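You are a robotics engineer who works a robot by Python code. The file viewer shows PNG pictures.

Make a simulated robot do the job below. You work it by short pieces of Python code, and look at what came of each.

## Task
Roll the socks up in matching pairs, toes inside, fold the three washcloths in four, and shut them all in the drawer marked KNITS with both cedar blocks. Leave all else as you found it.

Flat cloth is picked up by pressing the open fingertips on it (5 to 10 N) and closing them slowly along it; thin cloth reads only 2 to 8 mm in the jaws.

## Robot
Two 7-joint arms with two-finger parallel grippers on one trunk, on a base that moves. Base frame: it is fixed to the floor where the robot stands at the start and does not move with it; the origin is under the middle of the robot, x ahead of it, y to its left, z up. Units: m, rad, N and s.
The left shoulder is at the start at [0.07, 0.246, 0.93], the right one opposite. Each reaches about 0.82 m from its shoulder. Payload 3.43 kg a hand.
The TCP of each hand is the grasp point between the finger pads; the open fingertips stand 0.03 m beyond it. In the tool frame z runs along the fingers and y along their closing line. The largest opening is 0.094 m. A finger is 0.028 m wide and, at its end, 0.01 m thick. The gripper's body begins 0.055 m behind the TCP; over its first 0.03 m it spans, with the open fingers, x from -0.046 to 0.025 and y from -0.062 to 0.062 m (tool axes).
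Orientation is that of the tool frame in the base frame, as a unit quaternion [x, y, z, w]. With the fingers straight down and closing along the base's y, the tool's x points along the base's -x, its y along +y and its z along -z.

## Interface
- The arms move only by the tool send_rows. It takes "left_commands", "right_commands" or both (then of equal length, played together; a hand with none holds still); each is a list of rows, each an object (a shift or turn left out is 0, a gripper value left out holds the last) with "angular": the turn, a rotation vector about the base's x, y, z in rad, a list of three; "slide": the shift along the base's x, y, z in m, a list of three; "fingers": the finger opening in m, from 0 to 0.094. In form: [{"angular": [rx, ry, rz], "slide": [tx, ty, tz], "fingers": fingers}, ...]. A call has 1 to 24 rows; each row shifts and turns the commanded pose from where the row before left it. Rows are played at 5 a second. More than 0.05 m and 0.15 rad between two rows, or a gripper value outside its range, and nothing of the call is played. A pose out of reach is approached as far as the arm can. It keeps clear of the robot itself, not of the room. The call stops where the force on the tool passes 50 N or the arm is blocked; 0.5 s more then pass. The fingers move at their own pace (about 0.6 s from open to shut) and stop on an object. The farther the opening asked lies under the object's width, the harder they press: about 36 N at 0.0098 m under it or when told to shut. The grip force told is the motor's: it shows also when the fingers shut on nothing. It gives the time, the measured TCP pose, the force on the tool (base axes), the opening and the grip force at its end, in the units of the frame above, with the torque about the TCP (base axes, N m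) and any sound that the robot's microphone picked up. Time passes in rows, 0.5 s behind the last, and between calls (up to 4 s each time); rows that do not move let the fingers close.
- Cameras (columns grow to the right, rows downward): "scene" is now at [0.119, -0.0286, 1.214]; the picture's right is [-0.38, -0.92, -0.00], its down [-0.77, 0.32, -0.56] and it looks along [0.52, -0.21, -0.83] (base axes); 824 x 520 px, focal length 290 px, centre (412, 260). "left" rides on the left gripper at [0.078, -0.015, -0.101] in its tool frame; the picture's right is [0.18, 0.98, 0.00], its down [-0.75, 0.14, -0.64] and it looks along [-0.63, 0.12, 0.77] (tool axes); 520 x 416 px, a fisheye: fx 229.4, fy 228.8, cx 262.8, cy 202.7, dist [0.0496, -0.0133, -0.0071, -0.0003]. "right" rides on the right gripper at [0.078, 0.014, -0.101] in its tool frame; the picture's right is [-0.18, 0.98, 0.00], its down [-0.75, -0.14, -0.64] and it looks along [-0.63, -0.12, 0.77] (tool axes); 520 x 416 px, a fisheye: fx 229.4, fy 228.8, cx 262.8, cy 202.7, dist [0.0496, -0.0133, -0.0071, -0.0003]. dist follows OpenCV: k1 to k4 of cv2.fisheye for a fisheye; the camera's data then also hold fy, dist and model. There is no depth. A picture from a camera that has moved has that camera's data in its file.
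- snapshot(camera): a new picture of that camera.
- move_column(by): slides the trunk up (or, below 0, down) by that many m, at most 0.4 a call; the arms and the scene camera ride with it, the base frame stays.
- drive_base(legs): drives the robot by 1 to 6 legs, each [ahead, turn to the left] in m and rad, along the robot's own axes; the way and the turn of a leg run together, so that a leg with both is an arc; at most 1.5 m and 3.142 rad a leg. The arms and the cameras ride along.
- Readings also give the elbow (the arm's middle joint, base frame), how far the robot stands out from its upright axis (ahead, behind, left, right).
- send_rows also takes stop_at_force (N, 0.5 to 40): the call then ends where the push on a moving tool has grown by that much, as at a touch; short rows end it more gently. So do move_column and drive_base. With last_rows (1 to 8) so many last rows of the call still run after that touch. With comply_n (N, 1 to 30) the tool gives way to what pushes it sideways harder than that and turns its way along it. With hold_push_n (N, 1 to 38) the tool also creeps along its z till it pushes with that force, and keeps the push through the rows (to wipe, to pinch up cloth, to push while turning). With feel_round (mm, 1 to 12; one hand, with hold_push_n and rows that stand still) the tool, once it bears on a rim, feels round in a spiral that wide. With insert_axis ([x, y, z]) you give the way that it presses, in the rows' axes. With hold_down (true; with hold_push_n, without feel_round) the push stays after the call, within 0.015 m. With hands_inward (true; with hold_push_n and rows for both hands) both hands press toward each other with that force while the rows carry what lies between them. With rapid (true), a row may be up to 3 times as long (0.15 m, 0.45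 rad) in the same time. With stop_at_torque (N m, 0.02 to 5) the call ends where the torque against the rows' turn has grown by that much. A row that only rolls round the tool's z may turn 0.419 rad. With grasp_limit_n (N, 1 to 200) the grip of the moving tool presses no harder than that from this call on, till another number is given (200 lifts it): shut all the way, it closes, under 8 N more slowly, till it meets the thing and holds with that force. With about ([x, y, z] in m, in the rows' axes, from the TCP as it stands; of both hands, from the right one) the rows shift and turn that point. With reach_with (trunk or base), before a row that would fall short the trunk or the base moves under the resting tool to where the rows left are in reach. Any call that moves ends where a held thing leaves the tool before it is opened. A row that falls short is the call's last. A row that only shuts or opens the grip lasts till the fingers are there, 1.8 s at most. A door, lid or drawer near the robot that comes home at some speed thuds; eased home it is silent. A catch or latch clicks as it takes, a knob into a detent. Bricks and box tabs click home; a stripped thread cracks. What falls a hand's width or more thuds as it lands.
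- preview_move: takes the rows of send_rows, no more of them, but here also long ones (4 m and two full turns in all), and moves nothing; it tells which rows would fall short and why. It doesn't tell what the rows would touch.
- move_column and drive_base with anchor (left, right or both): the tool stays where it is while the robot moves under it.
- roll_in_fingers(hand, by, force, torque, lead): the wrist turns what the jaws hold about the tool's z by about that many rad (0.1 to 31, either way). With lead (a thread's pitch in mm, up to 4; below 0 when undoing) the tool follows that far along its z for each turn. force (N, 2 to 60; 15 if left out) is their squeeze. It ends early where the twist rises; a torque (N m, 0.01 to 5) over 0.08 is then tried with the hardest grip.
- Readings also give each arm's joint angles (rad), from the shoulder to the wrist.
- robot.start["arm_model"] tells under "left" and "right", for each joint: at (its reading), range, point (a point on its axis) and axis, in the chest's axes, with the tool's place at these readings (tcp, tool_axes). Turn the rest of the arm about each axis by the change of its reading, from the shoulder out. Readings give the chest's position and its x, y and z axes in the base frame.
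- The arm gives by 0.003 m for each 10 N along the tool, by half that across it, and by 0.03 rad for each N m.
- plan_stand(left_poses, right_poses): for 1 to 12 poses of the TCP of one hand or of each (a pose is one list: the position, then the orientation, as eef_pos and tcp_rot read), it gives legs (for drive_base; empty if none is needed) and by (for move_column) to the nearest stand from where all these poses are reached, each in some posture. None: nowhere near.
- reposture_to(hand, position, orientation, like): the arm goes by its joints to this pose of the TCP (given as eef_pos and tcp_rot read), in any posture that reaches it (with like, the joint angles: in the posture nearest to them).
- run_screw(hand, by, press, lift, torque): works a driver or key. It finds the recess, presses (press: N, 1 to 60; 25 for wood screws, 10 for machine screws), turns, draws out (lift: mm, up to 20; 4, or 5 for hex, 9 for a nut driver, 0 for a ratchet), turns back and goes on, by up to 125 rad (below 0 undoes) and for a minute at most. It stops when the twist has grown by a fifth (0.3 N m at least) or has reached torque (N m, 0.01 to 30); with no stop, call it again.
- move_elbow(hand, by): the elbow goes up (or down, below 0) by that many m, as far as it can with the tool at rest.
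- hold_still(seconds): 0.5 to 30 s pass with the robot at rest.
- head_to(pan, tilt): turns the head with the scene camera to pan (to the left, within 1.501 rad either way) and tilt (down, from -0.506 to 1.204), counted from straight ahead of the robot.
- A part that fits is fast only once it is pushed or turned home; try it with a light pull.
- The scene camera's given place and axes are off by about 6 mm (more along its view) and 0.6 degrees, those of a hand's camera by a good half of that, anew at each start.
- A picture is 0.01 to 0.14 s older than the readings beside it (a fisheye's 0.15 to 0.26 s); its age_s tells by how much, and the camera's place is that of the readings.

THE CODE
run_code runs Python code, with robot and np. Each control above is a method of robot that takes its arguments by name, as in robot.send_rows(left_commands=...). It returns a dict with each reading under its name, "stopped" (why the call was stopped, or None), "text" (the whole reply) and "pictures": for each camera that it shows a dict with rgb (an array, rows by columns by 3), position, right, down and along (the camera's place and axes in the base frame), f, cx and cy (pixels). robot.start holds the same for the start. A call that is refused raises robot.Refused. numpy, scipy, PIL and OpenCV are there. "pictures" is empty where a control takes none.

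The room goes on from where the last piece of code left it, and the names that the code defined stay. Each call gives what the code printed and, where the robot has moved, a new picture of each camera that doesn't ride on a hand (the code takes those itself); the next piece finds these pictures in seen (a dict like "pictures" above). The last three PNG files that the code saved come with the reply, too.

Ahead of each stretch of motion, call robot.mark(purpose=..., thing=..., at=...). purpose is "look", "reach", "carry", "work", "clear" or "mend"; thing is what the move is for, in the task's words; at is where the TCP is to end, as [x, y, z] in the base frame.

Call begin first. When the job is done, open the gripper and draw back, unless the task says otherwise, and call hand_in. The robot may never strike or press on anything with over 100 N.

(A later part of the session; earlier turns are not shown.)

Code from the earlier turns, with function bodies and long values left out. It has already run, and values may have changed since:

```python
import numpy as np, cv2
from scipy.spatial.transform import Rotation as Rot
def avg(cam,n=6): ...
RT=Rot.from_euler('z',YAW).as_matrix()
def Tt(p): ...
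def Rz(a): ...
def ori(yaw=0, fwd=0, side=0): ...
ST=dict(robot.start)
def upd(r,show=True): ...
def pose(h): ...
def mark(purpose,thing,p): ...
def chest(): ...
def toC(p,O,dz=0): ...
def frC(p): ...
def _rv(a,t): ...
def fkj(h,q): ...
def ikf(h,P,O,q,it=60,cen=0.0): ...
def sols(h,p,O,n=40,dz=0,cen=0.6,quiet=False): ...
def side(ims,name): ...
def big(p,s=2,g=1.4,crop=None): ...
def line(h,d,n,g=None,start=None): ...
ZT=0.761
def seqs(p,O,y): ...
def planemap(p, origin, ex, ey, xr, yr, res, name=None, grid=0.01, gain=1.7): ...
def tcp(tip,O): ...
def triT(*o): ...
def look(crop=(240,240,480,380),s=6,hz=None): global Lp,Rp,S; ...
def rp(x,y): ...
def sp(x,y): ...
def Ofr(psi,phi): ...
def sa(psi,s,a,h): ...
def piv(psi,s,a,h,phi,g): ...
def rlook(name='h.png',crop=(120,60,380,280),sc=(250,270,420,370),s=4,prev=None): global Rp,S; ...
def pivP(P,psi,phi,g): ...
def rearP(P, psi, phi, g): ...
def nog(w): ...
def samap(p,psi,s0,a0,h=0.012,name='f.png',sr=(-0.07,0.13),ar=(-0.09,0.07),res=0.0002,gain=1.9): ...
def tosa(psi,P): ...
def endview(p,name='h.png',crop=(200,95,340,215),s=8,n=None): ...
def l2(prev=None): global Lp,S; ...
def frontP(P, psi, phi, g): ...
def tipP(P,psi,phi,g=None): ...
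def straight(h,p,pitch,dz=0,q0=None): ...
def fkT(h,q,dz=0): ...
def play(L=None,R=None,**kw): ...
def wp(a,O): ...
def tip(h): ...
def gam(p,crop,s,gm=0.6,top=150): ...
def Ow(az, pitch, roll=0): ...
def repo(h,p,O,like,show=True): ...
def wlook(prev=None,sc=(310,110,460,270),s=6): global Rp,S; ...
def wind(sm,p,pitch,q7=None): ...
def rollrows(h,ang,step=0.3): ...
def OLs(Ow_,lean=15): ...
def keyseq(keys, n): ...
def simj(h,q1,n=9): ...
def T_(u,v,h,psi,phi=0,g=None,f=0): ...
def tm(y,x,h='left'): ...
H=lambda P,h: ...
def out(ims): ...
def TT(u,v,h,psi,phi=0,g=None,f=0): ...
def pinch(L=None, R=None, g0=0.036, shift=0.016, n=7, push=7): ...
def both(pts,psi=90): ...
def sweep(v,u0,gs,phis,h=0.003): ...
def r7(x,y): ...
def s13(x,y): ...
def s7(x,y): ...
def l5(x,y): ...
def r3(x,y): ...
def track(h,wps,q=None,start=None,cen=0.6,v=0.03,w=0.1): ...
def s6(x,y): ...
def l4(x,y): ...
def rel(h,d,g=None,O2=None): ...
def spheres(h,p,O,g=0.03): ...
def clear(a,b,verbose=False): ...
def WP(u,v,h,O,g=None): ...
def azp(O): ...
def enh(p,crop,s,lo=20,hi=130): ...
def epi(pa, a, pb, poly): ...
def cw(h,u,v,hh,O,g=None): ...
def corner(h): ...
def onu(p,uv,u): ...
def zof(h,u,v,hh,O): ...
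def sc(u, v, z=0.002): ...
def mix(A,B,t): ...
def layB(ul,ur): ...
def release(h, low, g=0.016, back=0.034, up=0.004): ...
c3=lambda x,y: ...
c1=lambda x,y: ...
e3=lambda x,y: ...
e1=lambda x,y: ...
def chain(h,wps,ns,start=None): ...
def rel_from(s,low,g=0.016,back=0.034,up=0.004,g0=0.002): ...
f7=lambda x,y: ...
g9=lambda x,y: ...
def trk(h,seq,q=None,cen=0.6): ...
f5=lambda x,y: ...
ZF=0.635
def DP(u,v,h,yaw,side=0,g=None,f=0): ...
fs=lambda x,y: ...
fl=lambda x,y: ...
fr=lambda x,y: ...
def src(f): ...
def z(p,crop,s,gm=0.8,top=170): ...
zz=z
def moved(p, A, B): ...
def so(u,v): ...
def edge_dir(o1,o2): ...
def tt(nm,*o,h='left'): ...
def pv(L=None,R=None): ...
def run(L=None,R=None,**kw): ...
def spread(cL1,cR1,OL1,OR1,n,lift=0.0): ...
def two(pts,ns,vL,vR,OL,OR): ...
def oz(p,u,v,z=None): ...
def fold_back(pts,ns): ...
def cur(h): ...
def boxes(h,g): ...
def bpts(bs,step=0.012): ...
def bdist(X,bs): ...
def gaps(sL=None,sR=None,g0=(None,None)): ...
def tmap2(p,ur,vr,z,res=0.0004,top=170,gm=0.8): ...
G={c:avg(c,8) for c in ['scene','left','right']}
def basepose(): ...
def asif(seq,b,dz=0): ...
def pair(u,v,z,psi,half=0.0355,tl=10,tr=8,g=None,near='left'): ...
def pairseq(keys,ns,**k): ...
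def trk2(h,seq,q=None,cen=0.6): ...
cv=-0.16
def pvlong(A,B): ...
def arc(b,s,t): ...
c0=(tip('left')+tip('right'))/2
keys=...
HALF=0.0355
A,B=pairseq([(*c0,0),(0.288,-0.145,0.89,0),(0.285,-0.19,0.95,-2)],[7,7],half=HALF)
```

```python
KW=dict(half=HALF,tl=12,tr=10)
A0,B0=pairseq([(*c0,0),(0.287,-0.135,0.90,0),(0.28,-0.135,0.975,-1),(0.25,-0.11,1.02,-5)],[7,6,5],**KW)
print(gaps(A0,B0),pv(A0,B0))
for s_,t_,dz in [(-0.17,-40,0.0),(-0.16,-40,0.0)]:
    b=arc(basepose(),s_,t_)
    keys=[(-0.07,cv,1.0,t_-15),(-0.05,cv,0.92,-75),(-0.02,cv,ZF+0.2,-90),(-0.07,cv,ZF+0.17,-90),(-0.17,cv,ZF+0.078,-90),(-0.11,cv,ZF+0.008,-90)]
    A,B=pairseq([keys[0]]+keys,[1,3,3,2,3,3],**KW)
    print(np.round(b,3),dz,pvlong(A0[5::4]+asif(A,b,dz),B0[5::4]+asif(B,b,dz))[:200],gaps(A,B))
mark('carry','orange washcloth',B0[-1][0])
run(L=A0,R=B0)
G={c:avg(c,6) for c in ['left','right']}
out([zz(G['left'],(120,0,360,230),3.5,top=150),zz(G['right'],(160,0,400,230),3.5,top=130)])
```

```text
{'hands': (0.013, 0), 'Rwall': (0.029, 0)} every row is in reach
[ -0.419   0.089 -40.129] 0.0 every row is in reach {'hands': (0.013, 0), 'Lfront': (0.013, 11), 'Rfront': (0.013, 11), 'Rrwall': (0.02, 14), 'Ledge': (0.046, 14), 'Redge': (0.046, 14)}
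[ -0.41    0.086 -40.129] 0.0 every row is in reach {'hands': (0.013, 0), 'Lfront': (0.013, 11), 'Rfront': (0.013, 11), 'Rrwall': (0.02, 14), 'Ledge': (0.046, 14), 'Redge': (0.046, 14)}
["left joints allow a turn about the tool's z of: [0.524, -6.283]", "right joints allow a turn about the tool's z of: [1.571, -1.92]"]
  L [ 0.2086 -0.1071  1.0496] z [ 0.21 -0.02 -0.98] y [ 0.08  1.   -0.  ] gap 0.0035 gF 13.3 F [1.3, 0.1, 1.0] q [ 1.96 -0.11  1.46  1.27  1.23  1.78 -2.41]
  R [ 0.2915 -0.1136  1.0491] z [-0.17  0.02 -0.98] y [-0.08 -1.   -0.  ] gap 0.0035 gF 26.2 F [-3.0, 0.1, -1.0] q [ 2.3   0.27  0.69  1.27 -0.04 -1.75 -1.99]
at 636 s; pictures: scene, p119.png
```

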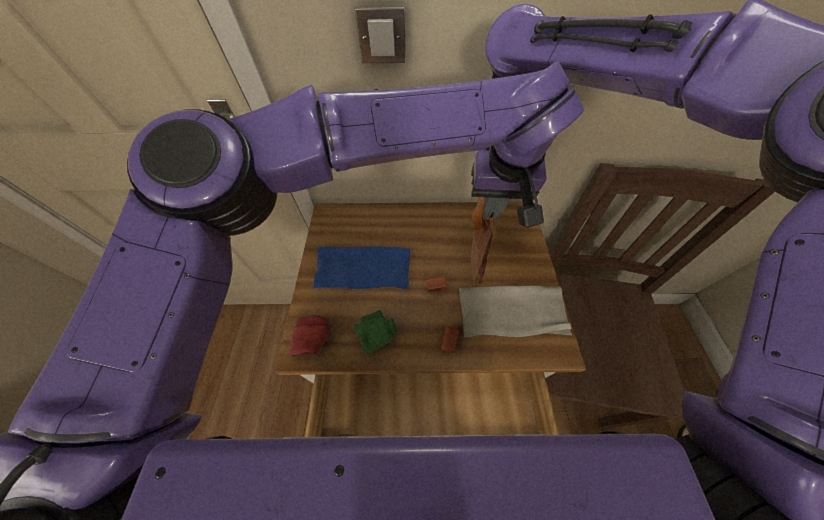

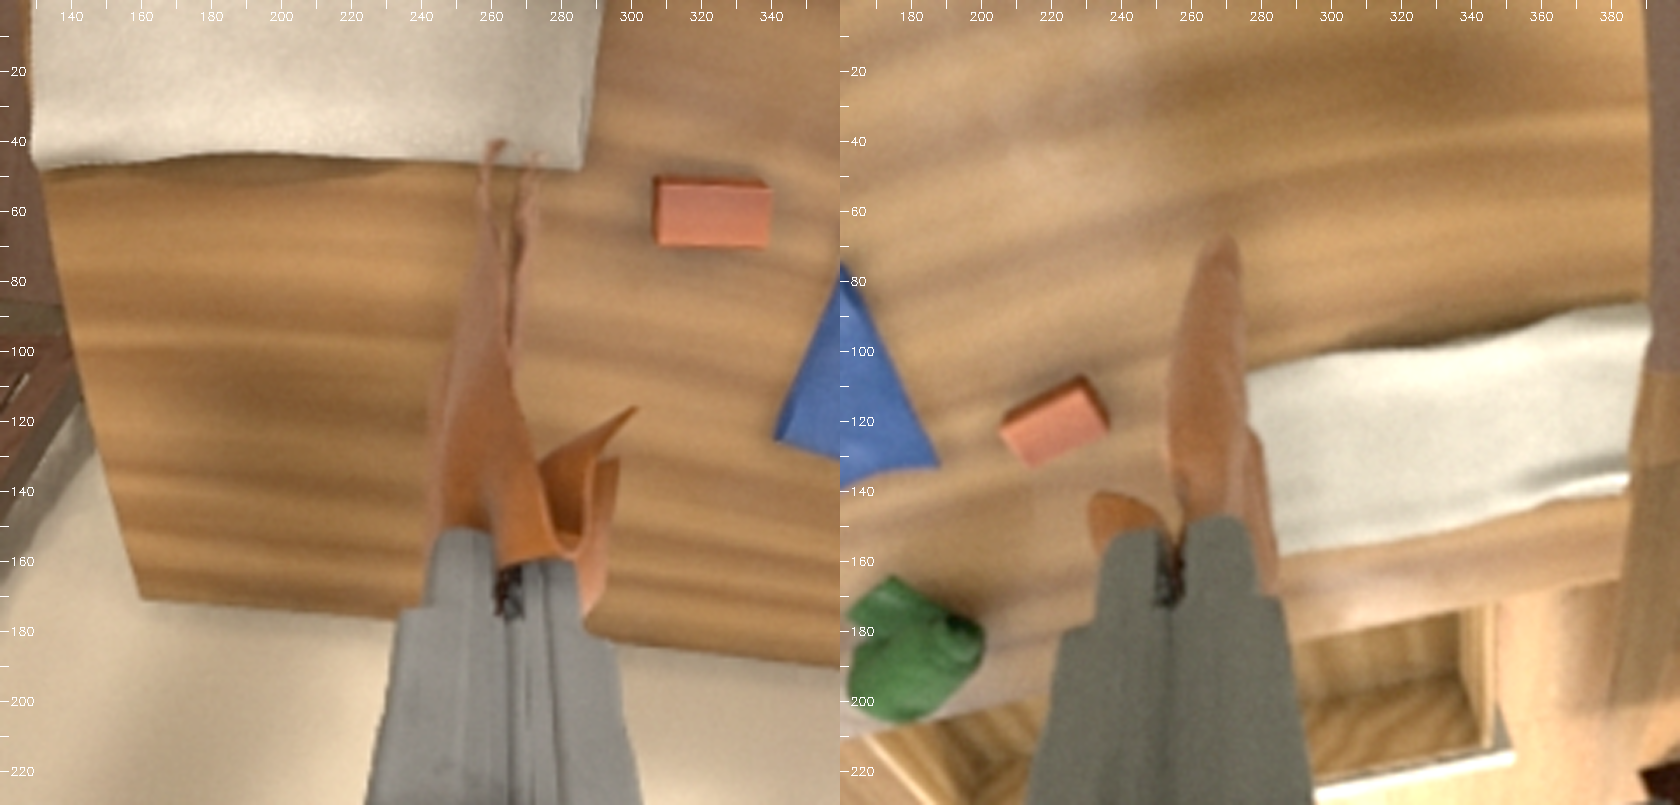

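```python
mark('carry','orange washcloth',np.array([-0.11,-0.35,1.05]))
r=robot.drive_base(legs=[[-0.17,float(np.radians(-40))]])
upd(r); print(r['stopped'],basepose())
c1_=(tip('left')+tip('right'))/2; d=tip('right')-tip('left'); psi1=np.degrees(np.arctan2(d[1],d[0])); print(c1_,psi1)
```

```text
L [-0.1403 -0.3192  1.0491] z [ 0.15 -0.15 -0.98] y [0.7  0.72 0.  ] gap 0.0035 gF 11.9 F [0.0, 0.2, 0.4] q [ 1.96 -0.11  1.46  1.27  1.23  1.78 -2.41]
  R [-0.0806 -0.3774  1.0482] z [-0.13  0.13 -0.98] y [-0.7  -0.71  0.  ] gap 0.0035 gF 25.8 F [-1.4, 1.1, -0.4] q [ 2.29  0.27  0.69  1.27 -0.04 -1.76 -1.98]
None (np.float64(-0.4194981560746577), np.float64(0.0917844052656123), np.float64(-39.663551772158904))
[-0.11012864 -0.34860211  1.0192253 ] -44.34099653183602
at 638 s; pictures: scene
```

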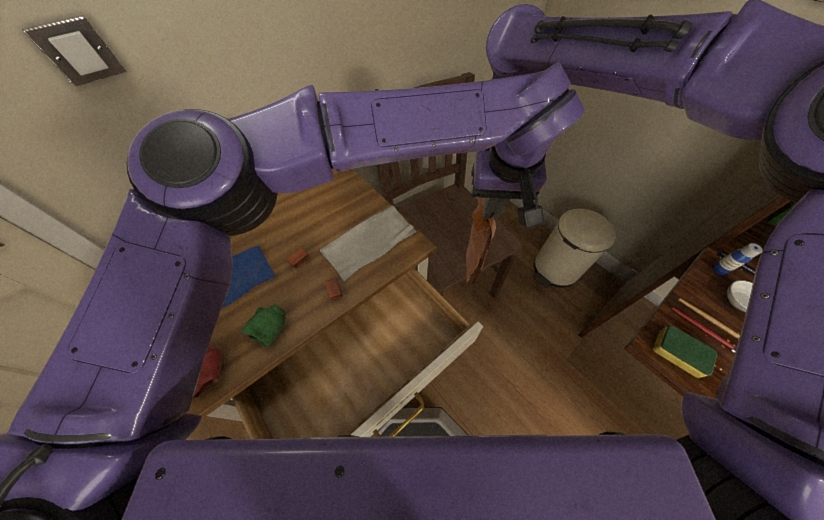

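```python
G={c:avg(c,8) for c in ['scene','left','right']}
print('desk',[oz(G['scene'],*so(*p),0.75) for p in [(628,347),(700,248),(715,395)]],'board foot',oz(G['scene'],*so(582,335),0.0))
print('elbows',Tt(np.array(ST['right_elbow'])),Tt(np.array(ST['left_elbow'])))
print('panel',oz(G['scene'],*so(476,322),0.735),oz(G['scene'],*so(483,327),0.735),'table corner',oz(G['scene'],*so(436,249),ZT))
out([tmap2(G['scene'],(-0.26,0.08),(-0.36,0.1),0.722,res=0.0006,top=130),zz(G['scene'],(450,190,520,300),6,top=130),zz(G['left'],(220,20,320,180),4.5,top=150)])
```

```text
desk [array([-0.4857, -0.494 ,  0.75  ]), array([-0.4709, -0.9125,  0.75  ]), array([-0.6537, -0.5393,  0.75  ])] board foot [-0.4949 -0.9472  0.    ]
elbows [-0.38114462 -0.33617113  1.299     ] [-0.04175025  0.01892528  1.234     ]
panel [-0.2209 -0.2762  0.735 ] [-0.2406 -0.2801  0.735 ] table corner [-0.0083 -0.3339  0.761 ]
at 640 s; pictures: p120.png
```

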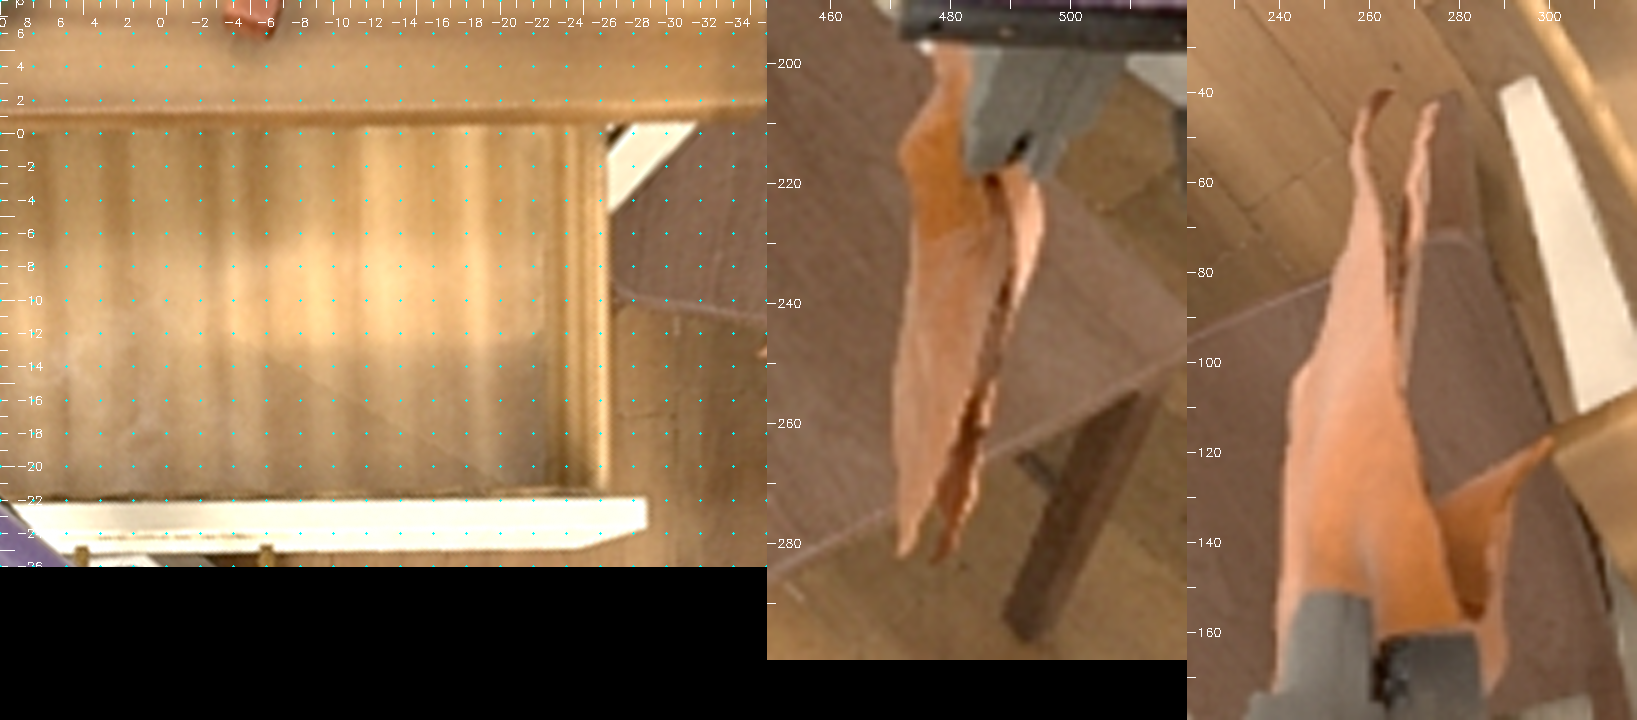

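```python
for a,b in [((276,41),(472,282)),((265,39.5),(478,283))]:
    X=tt('bc',(G['left'],*a),(G['scene'],*so(*b)),h='left'); print('  below tips',round(c1_[2]-X[2],3),'pair frame',(Rz(-psi1)@(X-c1_)).round(3))
X=tt('foot',(G['left'],301,116),(G['scene'],*so(472.5,230)),h='left'); print((Rz(-psi1)@(X-c1_)).round(3))
cv=-0.16
keys=[(*c1_,psi1),(-0.085,-0.24,1.0,-56),(-0.06,cv-0.005,0.93,-76),(-0.035,cv,ZF+0.23,-88),(-0.028,cv,ZF+0.208,-90)]
A,B=pairseq(keys,[6,7,6,4],**KW)
print(gaps(A,B),pv(A,B))
k2=[keys[-1],(-0.07,cv,ZF+0.17,-90),(-0.175,cv,ZF+0.078,-90),(-0.115,cv,ZF+0.008,-90)]
A2,B2=pairseq(k2,[2,4,3],**KW)
print(pvlong(A[1::2]+A2,B[1::2]+B2))
r=trk('right',B+B2,cen=0.2); print(r[4][::4].round(2))
```

```text
bc [-0.1666 -0.2923  0.8421] [0.0007, 0.0007] from other tip 0.211 tool [0.08  0.001 0.165]
  below tips 0.177 pair frame [-0.08   0.001 -0.177]
bc [-0.1752 -0.3027  0.8384] [0.0001, 0.0001] from other tip 0.214 tool [ 0.08  -0.013  0.168]
  below tips 0.181 pair frame [-0.079 -0.013 -0.181]
foot [-0.1355 -0.291   0.9898] [0.0053, 0.0053] from other tip 0.101 tool [0.028 0.024 0.025]
[-0.058  0.023 -0.029]
{'hands': (0.013, 0)} every row is in reach
every row is in reach
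[[-0.38 -0.34  1.3 ]
 [-0.37 -0.33  1.3 ]
 [-0.36 -0.33  1.29]
 [-0.34 -0.32  1.27]
 [-0.33 -0.33  1.24]
 [-0.31 -0.33  1.22]
 [-0.33 -0.35  1.2 ]
 [-0.35 -0.38  1.18]]
at 640 s; pictures: scene
```

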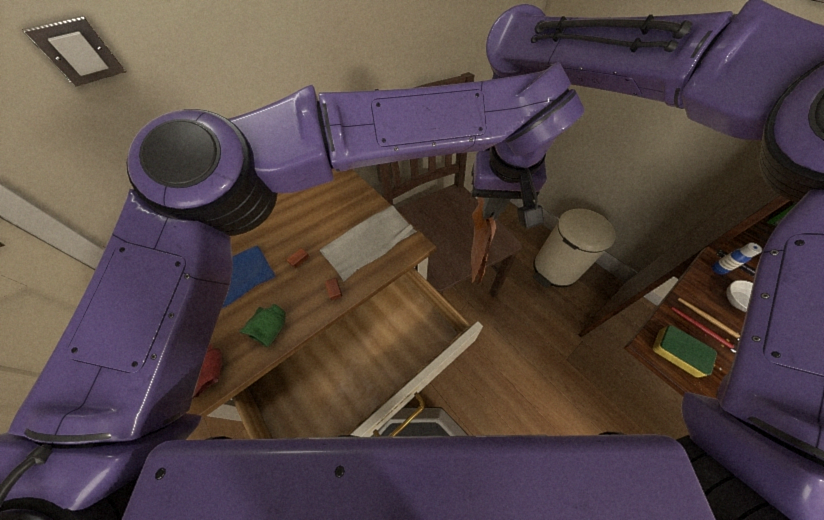

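```python
def droop(A,B,d,ramp=None):
    n=len(A); f=[1.0]*n if ramp is None else [min(1,(i+1)/ramp) for i in range(n)]
    return [(a[0]-np.array([0,0,d/2*k]),a[1],a[2]) for a,k in zip(A,f)],[(b[0]+np.array([0,0,d/2*k]),b[1],b[2]) for b,k in zip(B,f)]
keys=[(*c1_,psi1),(-0.085,-0.24,1.0,-56),(-0.06,cv-0.005,0.93,-76),(-0.035,cv,ZF+0.23,-88),(-0.026,cv,ZF+0.203,-90)]
A,B=pairseq(keys,[6,7,6,5],**KW); A,B=droop(A,B,0.007,10)
mark('carry','orange washcloth',B[-1][0])
run(L=A,R=B)
```

```text
["left joints allow a turn about the tool's z of: [0.0, -6.283]", "right joints allow a turn about the tool's z of: [1.047, -2.443]"]
  L [-0.0265 -0.1182  0.8643] z [ 0.   -0.21 -0.98] y [1.   0.01 0.  ] gap 0.0035 gF 12.6 F [0.3, -0.3, 1.1] q [ 1.72  0.74  1.18  2.08  1.07  1.26 -3.  ]
  R [-0.026  -0.1996  0.8714] z [-0.    0.17 -0.99] y [-1. -0.  0.] gap 0.0035 gF 25.5 F [0.0, 1.2, -0.6] q [ 2.16 -0.15  0.58  1.46 -0.06 -0.95 -1.32]
at 646 s; pictures: scene
```

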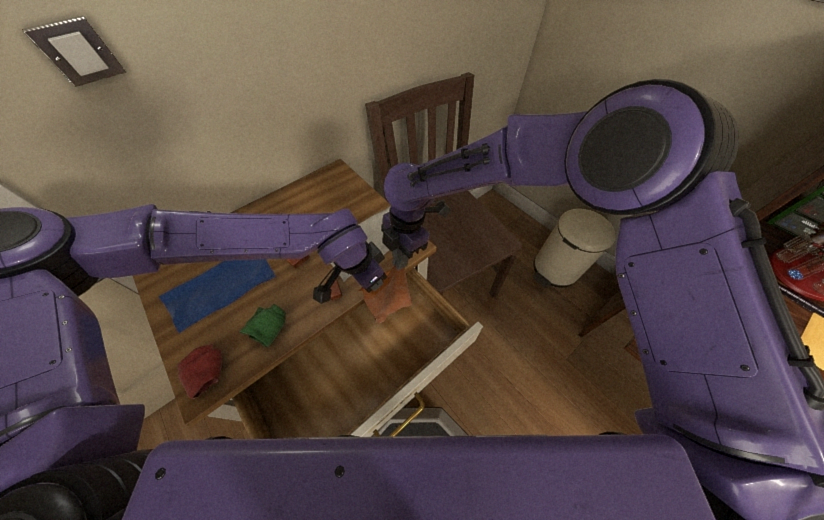

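```python
G={c:avg(c,8) for c in ['scene','left','right']}
out([zz(G['left'],(180,0,360,200),4,top=130),zz(G['right'],(170,0,350,200),4,top=130),zz(G['scene'],(330,220,450,380),4,top=110)])
```

```text
at 646 s; pictures: p121.png
```

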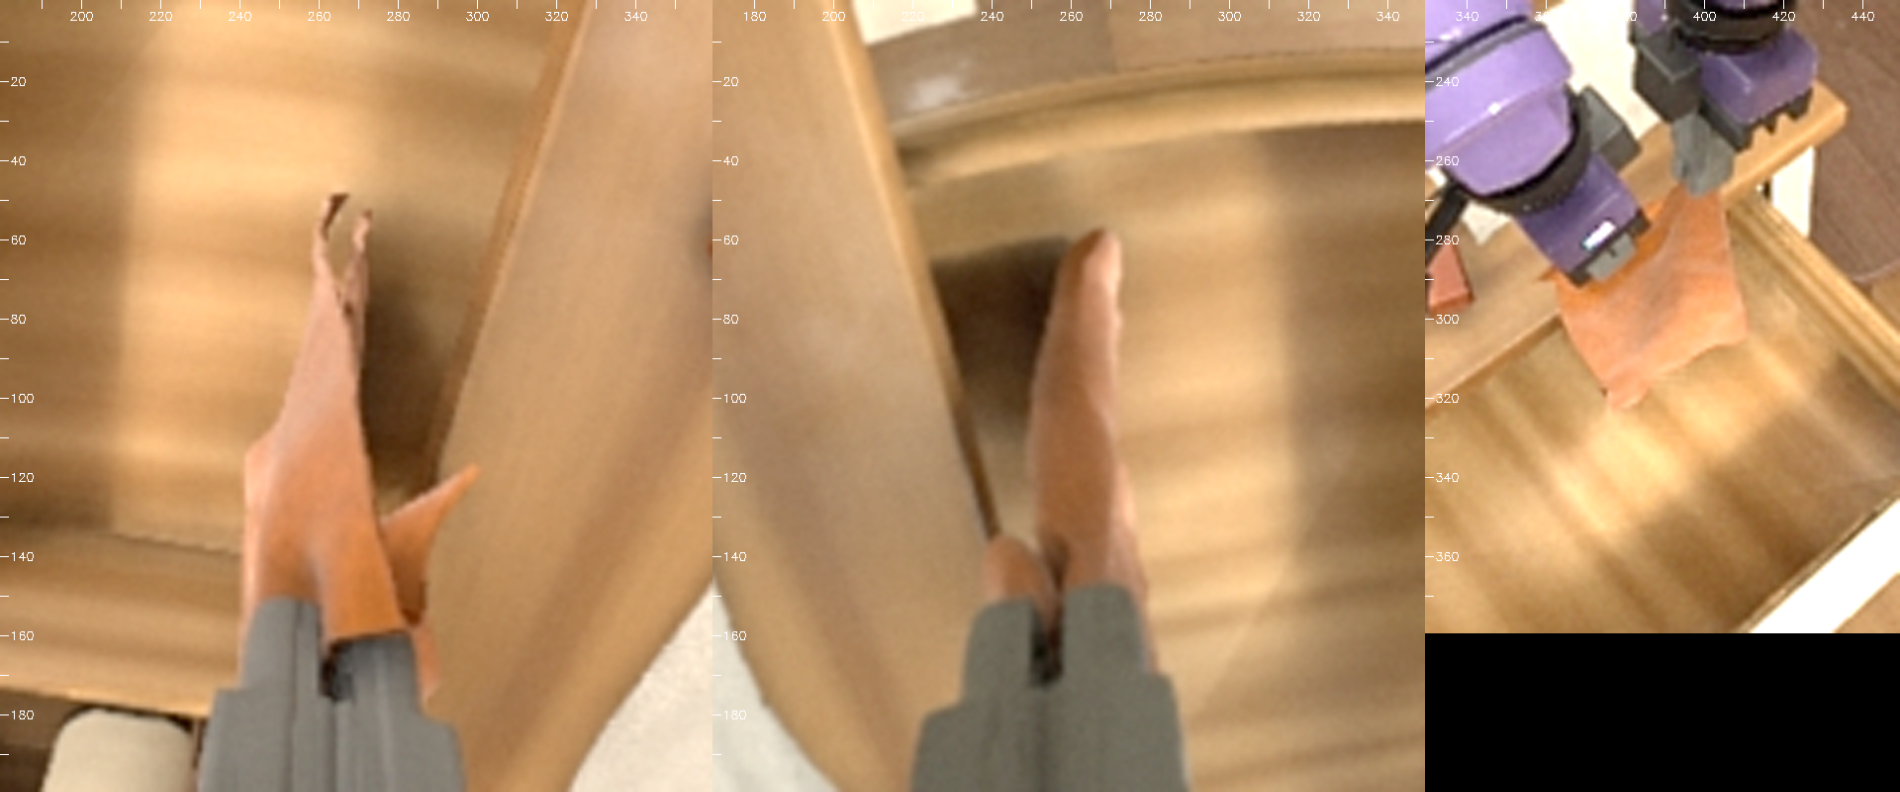

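```python
tt('fold',(G['right'],267.5,57),(G['scene'],*so(410.5,305)),h='right')
tt('open1',(G['left'],265,48.5),(G['scene'],*so(378,323)),h='left')
tt('open2',(G['left'],272,52.5),(G['scene'],*so(375.5,319)),h='left')
out([zz(G['right'],(210,10,400,100),5,top=130),zz(G['left'],(120,100,260,190),5,top=130)])
for zf in (0.625,0.635,0.645):
    print(zf,oz(G['right'],240,63,zf),oz(G['right'],340,55,zf),oz(G['left'],220,136,zf),oz(G['left'],185,131.5,zf))
```

```text
fold [-0.0437 -0.2112  0.6266] [0.0018, 0.0018] from other tip 0.226 tool [0.053 0.017 0.209]
open1 [-0.0354 -0.1011  0.6399] [0.0027, 0.0027] from other tip 0.223 tool [ 0.065 -0.009  0.185]
open2 [-0.0263 -0.101   0.6525] [0.0024, 0.0024] from other tip 0.211 tool [ 0.062 -0.     0.173]
0.625 [-0.0033 -0.2087  0.625 ] [-0.1452 -0.2002  0.625 ] [-0.0836 -0.2622  0.625 ] [-0.1459 -0.2625  0.625 ]
0.635 [-0.0044 -0.2112  0.635 ] [-0.142 -0.203  0.635] [-0.0823 -0.2547  0.635 ] [-0.1426 -0.2549  0.635 ]
0.645 [-0.0054 -0.2138  0.645 ] [-0.1388 -0.2058  0.645 ] [-0.081  -0.2472  0.645 ] [-0.1394 -0.2474  0.645 ]
at 646 s; pictures: p122.png
```

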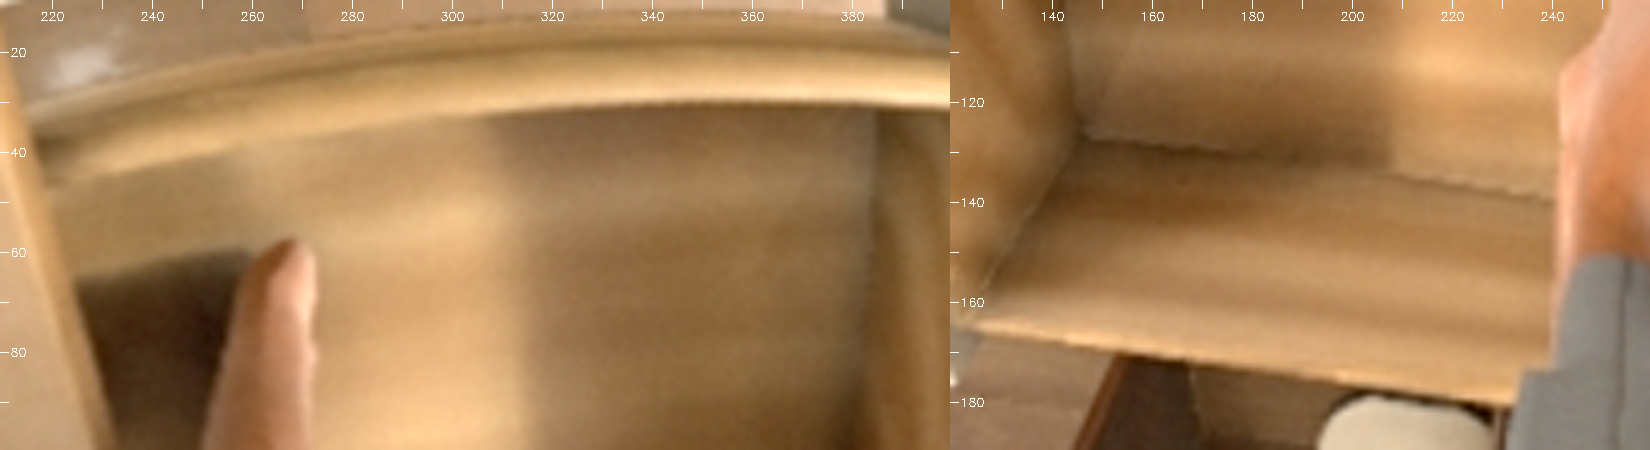

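```python
keys=[(-0.026,cv,ZF+0.203,-90),(-0.034,cv,ZF+0.196,-90),(-0.088,cv,ZF+0.176,-90),(-0.115,cv,ZF+0.153,-90),(-0.178,cv,ZF+0.08,-90)]
A,B=pairseq(keys,[2,7,4,9],**KW); A,B=droop(A,B,0.007)
print(gaps(A,B))
mark('work','orange washcloth',B[-1][0])
run(L=A,R=B)
G={c:avg(c,8) for c in ['scene','left','right']}
out([tmap2(G[c],(-0.23,0.02),(-0.27,-0.03),ZF+0.003,res=0.0004,top=120) for c in ['scene','left','right']])
```

```text
{'hands': (0.014, 0), 'Lfront': (0.005, 21), 'Rfront': (0.005, 21), 'Rrwall': (0.044, 21)}
["left joints allow a turn about the tool's z of: [1.571, -6.283]", "right joints allow a turn about the tool's z of: [2.094, -2.269]"]
  L [-0.1788 -0.1184  0.7405] z [-0.   -0.2  -0.98] y [ 1. -0.  0.] gap 0.0035 gF 12.9 F [0.1, -0.9, 1.2] q [ 1.41  0.35  1.07  2.06  0.61  1.24 -2.44]
  R [-0.1782 -0.2004  0.748 ] z [ 0.    0.18 -0.98] y [-1. -0. -0.] gap 0.0035 gF 26.0 F [-0.5, 1.7, -0.6] q [ 2.1  -0.11  0.37  1.95 -0.35 -0.3  -1.48]
at 651 s; pictures: scene, p123.png
```

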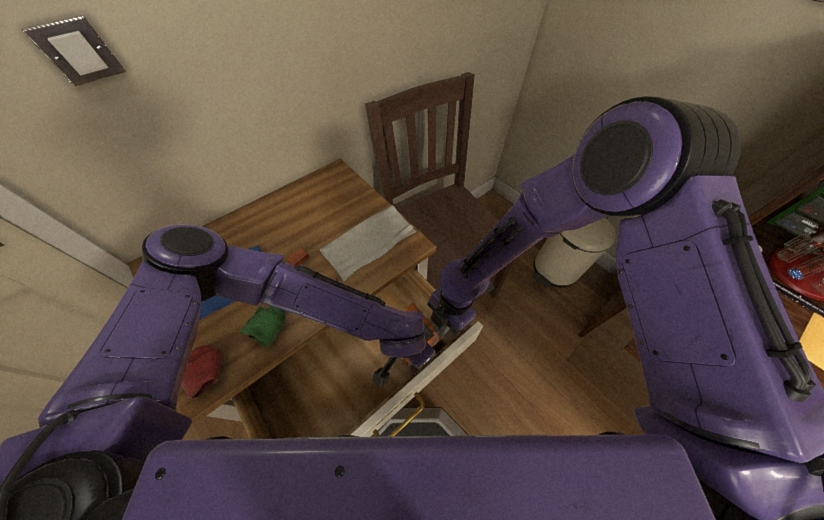

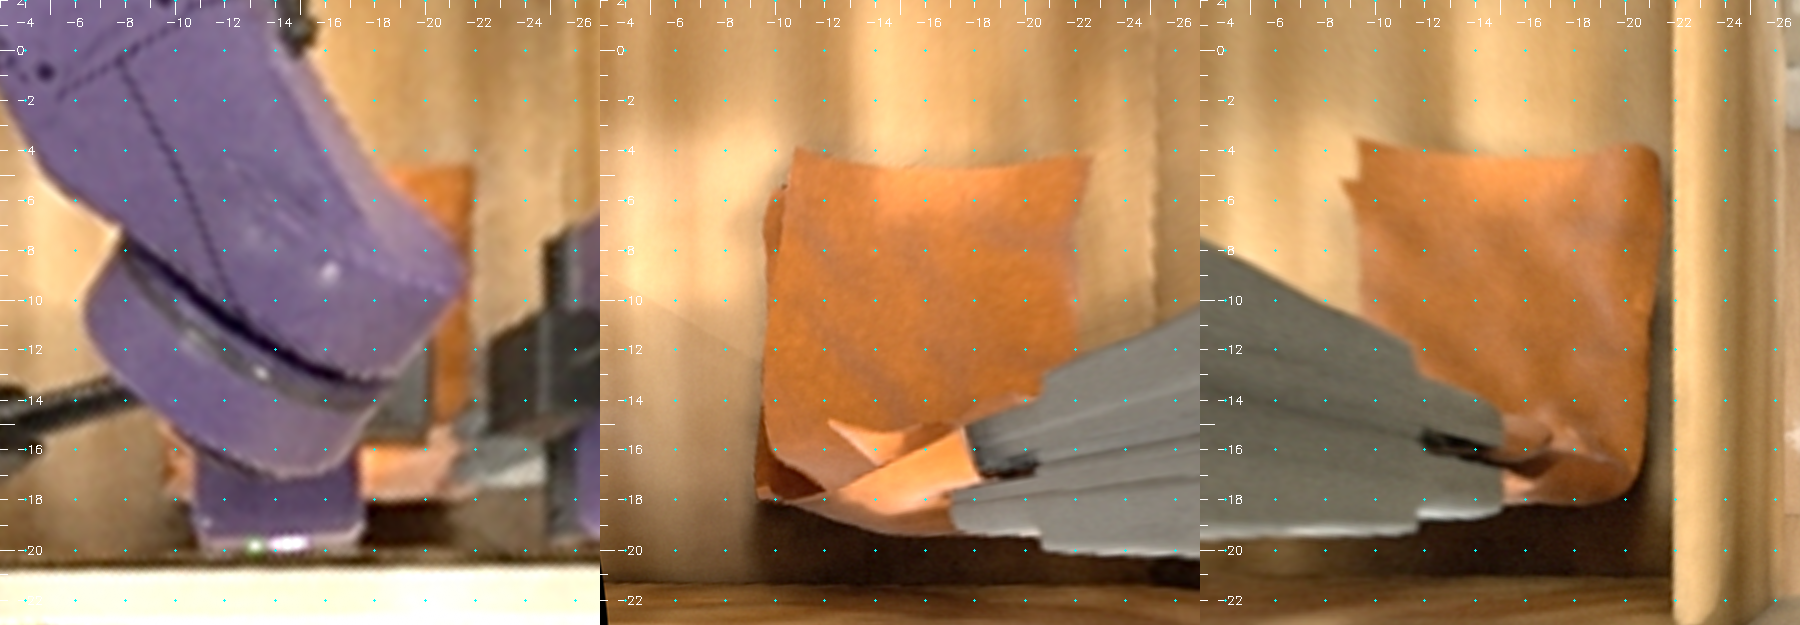

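```python
ZF2=0.642
keys=[(-0.178,cv,ZF2+0.073,-90),(-0.158,cv,ZF2+0.066,-90),(-0.132,cv,ZF2+0.053,-90),(-0.112,cv,ZF2+0.040,-90),(-0.104,cv,ZF2+0.032,-90),(-0.110,cv,ZF2+0.019,-90)]
A,B=pairseq(keys,[3,3,3,2,3],**KW)
n=len(A); A=[(a[0]-np.array([0,0,0.0035*(1-i/(n-1))]),a[1],None) for i,a in enumerate(A)]; B=[(b[0]+np.array([0,0,0.0035*(1-i/(n-1))]),b[1],None) for i,b in enumerate(B)]
print(gaps(A,B))
mark('work','orange washcloth',B[-1][0])
run(L=A,R=B)
G={c:avg(c,8) for c in ['left','right']}
out([zz(G['left'],(150,30,390,220),3.8,top=120),zz(G['right'],(130,50,370,240),3.8,top=120)])
```

```text
{'hands': (0.013, 6), 'Lfront': (0.012, 0), 'Rfront': (0.012, 0), 'Rrwall': (0.027, 13), 'Ledge': (0.042, 10), 'Redge': (0.042, 10)}
["left joints allow a turn about the tool's z of: [2.094, -6.283]", "right joints allow a turn about the tool's z of: [1.396, -2.094]"]
  L [-0.1092 -0.1186  0.6904] z [-0.01 -0.21 -0.98] y [ 1. -0. -0.] gap 0.0035 gF 12.9 F [-0.6, -0.1, 1.0] q [ 1.35  0.46  1.02  1.9   0.66  1.05 -2.59]
  R [-0.11   -0.201   0.6906] z [-0.    0.17 -0.99] y [-1.    0.01  0.  ] gap 0.0035 gF 25.4 F [0.1, 0.9, -0.6] q [ 1.83 -0.19  0.38  1.55 -0.3  -0.45 -1.45]
at 655 s; pictures: scene, p124.png
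```

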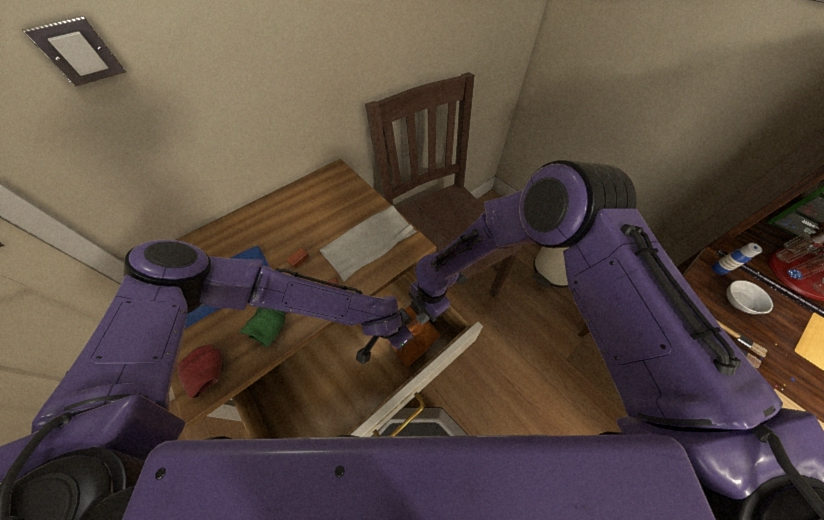

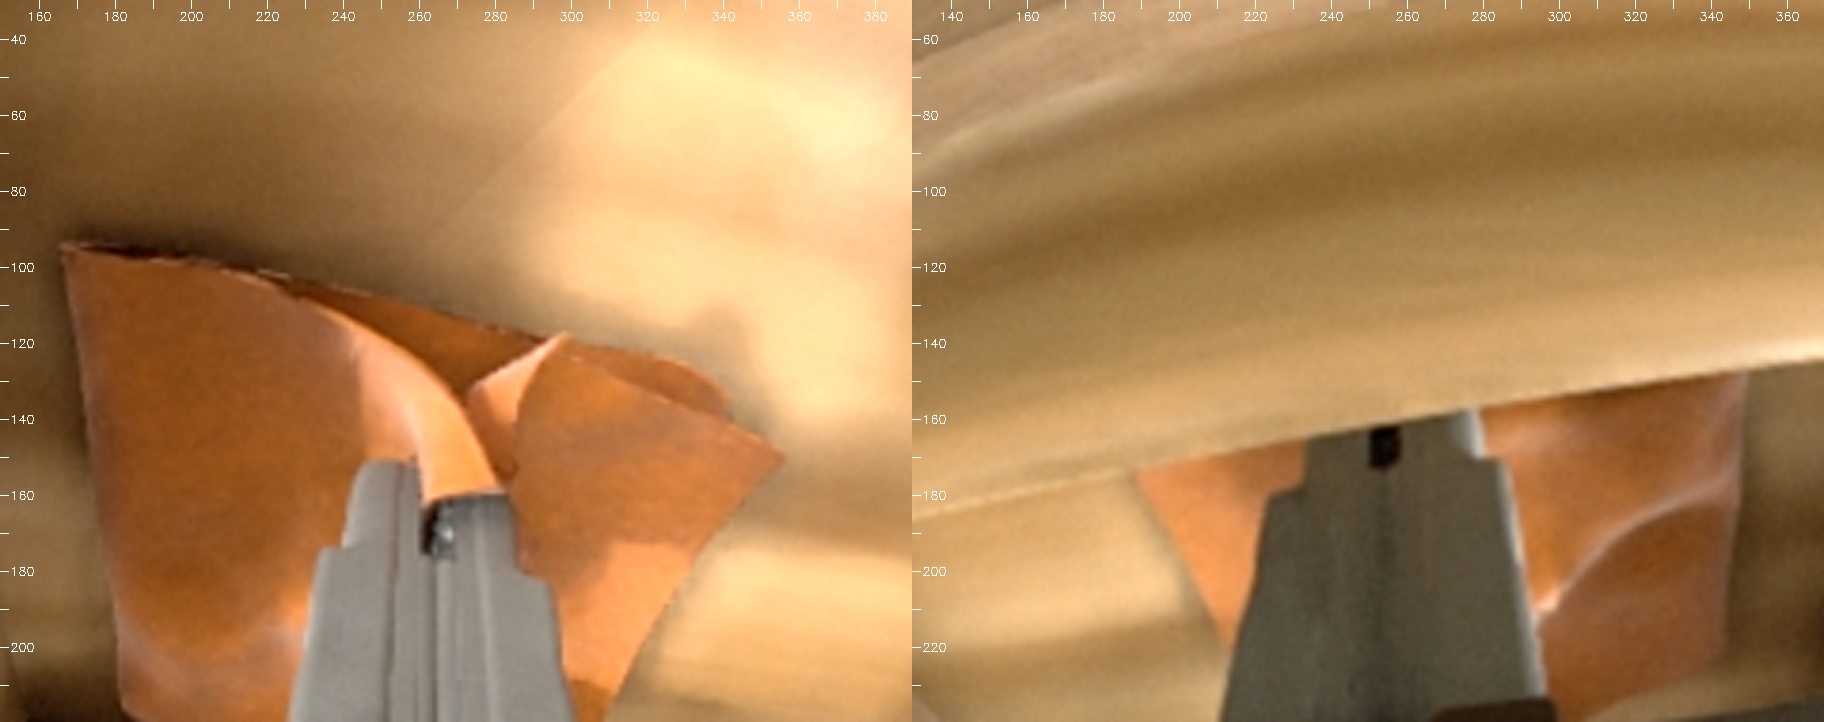

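```python
print([oz(G['left'],*p,ZF2+0.004) for p in [(166,95),(355,150),(340,137),(183,213)]],oz(G['left'],299,117,ZF2+0.008),oz(G['right'],188,174,ZF2+0.004),oz(G['right'],349,148,ZF2+0.008))
def press_open(sL,sR,g1=0.046,n=6,push=4,dn=0.006):
    A=line('left',(0,0,-dn),2); B=line('right',(0,0,-dn),2)
    A=A+[A[-1]];B=B+[B[-1]]
    play(L=A,R=B,hold_push_n=push,show=False)
    print('touch',tip('left').round(4),tip('right').round(4),ST['left_wrist_force'],ST['right_wrist_force'])
    S=[]
    for h,sg in (('left',sL),('right',sR)):
        p,O=pose(h); S.append([(p+O[:,1]*sg*(g-0.004)/2,O,g) for g in np.linspace(0.004,g1,n+1)[1:]])
    return play(L=S[0],R=S[1],hold_push_n=push)
mark('work','orange washcloth',pose('right')[0]+np.array([0.021,0,-0.01]))
press_open(+1,-1)
print(tip('left').round(4),tip('right').round(4))
G={c:avg(c,8) for c in ['left','right']}
out([zz(G['left'],(120,30,390,220),3.5,top=120),zz(G['right'],(130,50,400,240),3.5,top=120)])
```

```text
[array([-0.1774, -0.089 ,  0.646 ]), array([-0.0468, -0.1061,  0.646 ]), array([-0.0621, -0.0986,  0.646 ]), array([-0.1758, -0.2168,  0.646 ])] [-0.0943 -0.0887  0.65  ] [-0.0495 -0.1886  0.646 ] [-0.1719 -0.1914  0.65  ]
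touch [-0.11   -0.1244  0.6567] [-0.1101 -0.1957  0.6505] [0.6, -0.1, 1.1] [0.2, 0.8, -0.1]
["left joints allow a turn about the tool's z of: [2.443, -6.283]", "right joints allow a turn about the tool's z of: [1.396, -2.094]"]
  L [-0.0887 -0.1181  0.6862] z [-0.01 -0.21 -0.98] y [ 1.   -0.   -0.01] gap 0.0464 gF 0.2 F [-0.4, 0.3, -0.1] q [ 1.36  0.48  1.01  1.86  0.71  1.   -2.64]
  R [-0.0891 -0.2003  0.6805] z [-0.    0.17 -0.99] y [-1.    0.01  0.  ] gap 0.0455 gF 0.0 F [0.1, 0.6, -0.8] q [ 1.77 -0.21  0.38  1.43 -0.29 -0.52 -1.44]
[-0.0889 -0.1244  0.6569] [-0.0892 -0.1952  0.6509]
at 658 s; pictures: scene, p125.png
```

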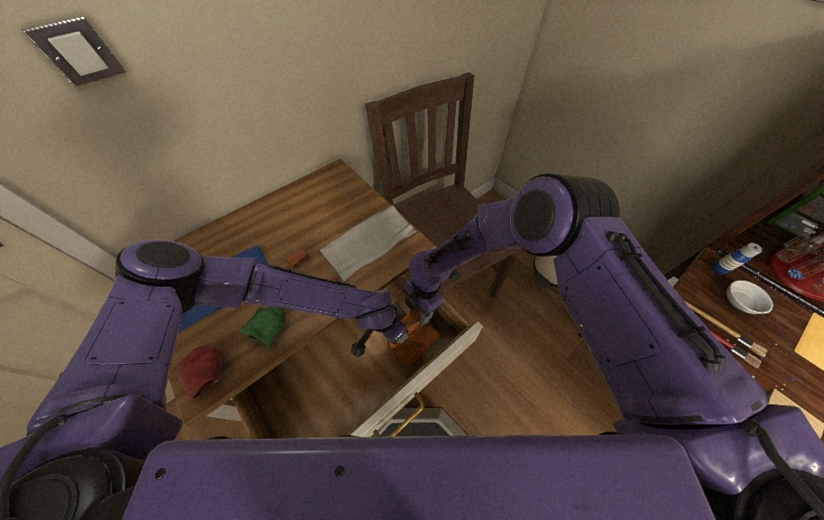

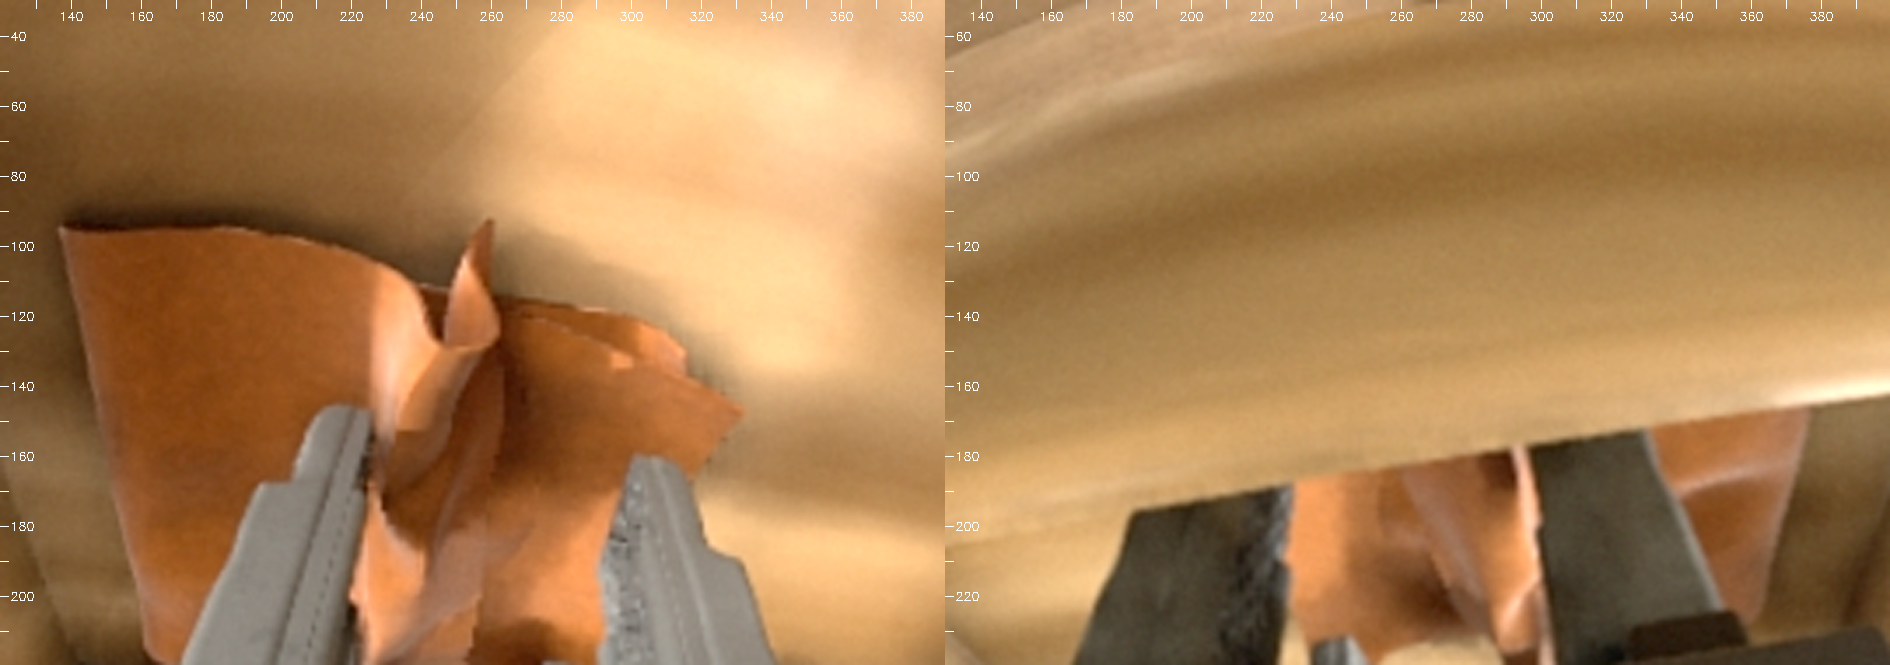

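```python
def seq_h(h,pts,ns):
    p,O=pose(h); return chain(h,[(p+np.array(d),O,g) for d,g in pts],ns)
A=seq_h('left',[((-0.004,0,0.012),0.038),((-0.0175,0,0.013),0.011),((-0.0175,0,-0.004),0.011)],[2,4,3])
B=seq_h('right',[((-0.004,0,0.017),0.038),((-0.0175,0,0.018),0.011),((-0.0175,0,0.001),0.011)],[2,4,3])
mark('mend','orange washcloth',B[-1][0])
run(L=A,R=B,show=False)
G={c:avg(c,4) for c in ['left']}; a1=zz(G['left'],(190,70,370,220),4.5,top=120)
print(ST['left_wrist_force'],ST['right_wrist_force'],tip('left'),tip('right'))
play(L=line('left',(0,0,0),5),R=line('right',(0,0,0),5),hold_push_n=4)
print(tip('left').round(4),tip('right').round(4))
G={c:avg(c,6) for c in ['left','right']}
out([a1,zz(G['left'],(190,70,370,220),4.5,top=120)])
```

```text
[-0.7, 1.2, 0.9] [-0.5, 1.0, -0.3] [-0.10658792 -0.12428141  0.65256806] [-0.1067053  -0.19513213  0.65115048]
["left joints allow a turn about the tool's z of: [2.094, -2.793]", "right joints allow a turn about the tool's z of: [1.571, -2.094]"]
  L [-0.1064 -0.118   0.68  ] z [-0.01 -0.21 -0.98] y [ 1.   -0.   -0.01] gap 0.0116 gF 0.6 F [-0.5, 0.5, 1.8] q [ 1.35  0.44  1.    1.87  0.67  1.01 -2.58]
  R [-0.1072 -0.1987  0.6741] z [-0.    0.17 -0.99] y [-1.    0.01  0.  ] gap 0.0104 gF 0.0 F [0.2, 0.2, -0.5] q [ 1.78 -0.21  0.36  1.5  -0.31 -0.45 -1.45]
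[-0.1066 -0.1243  0.6507] [-0.1072 -0.1936  0.6445]
at 661 s; pictures: scene, p126.png
```

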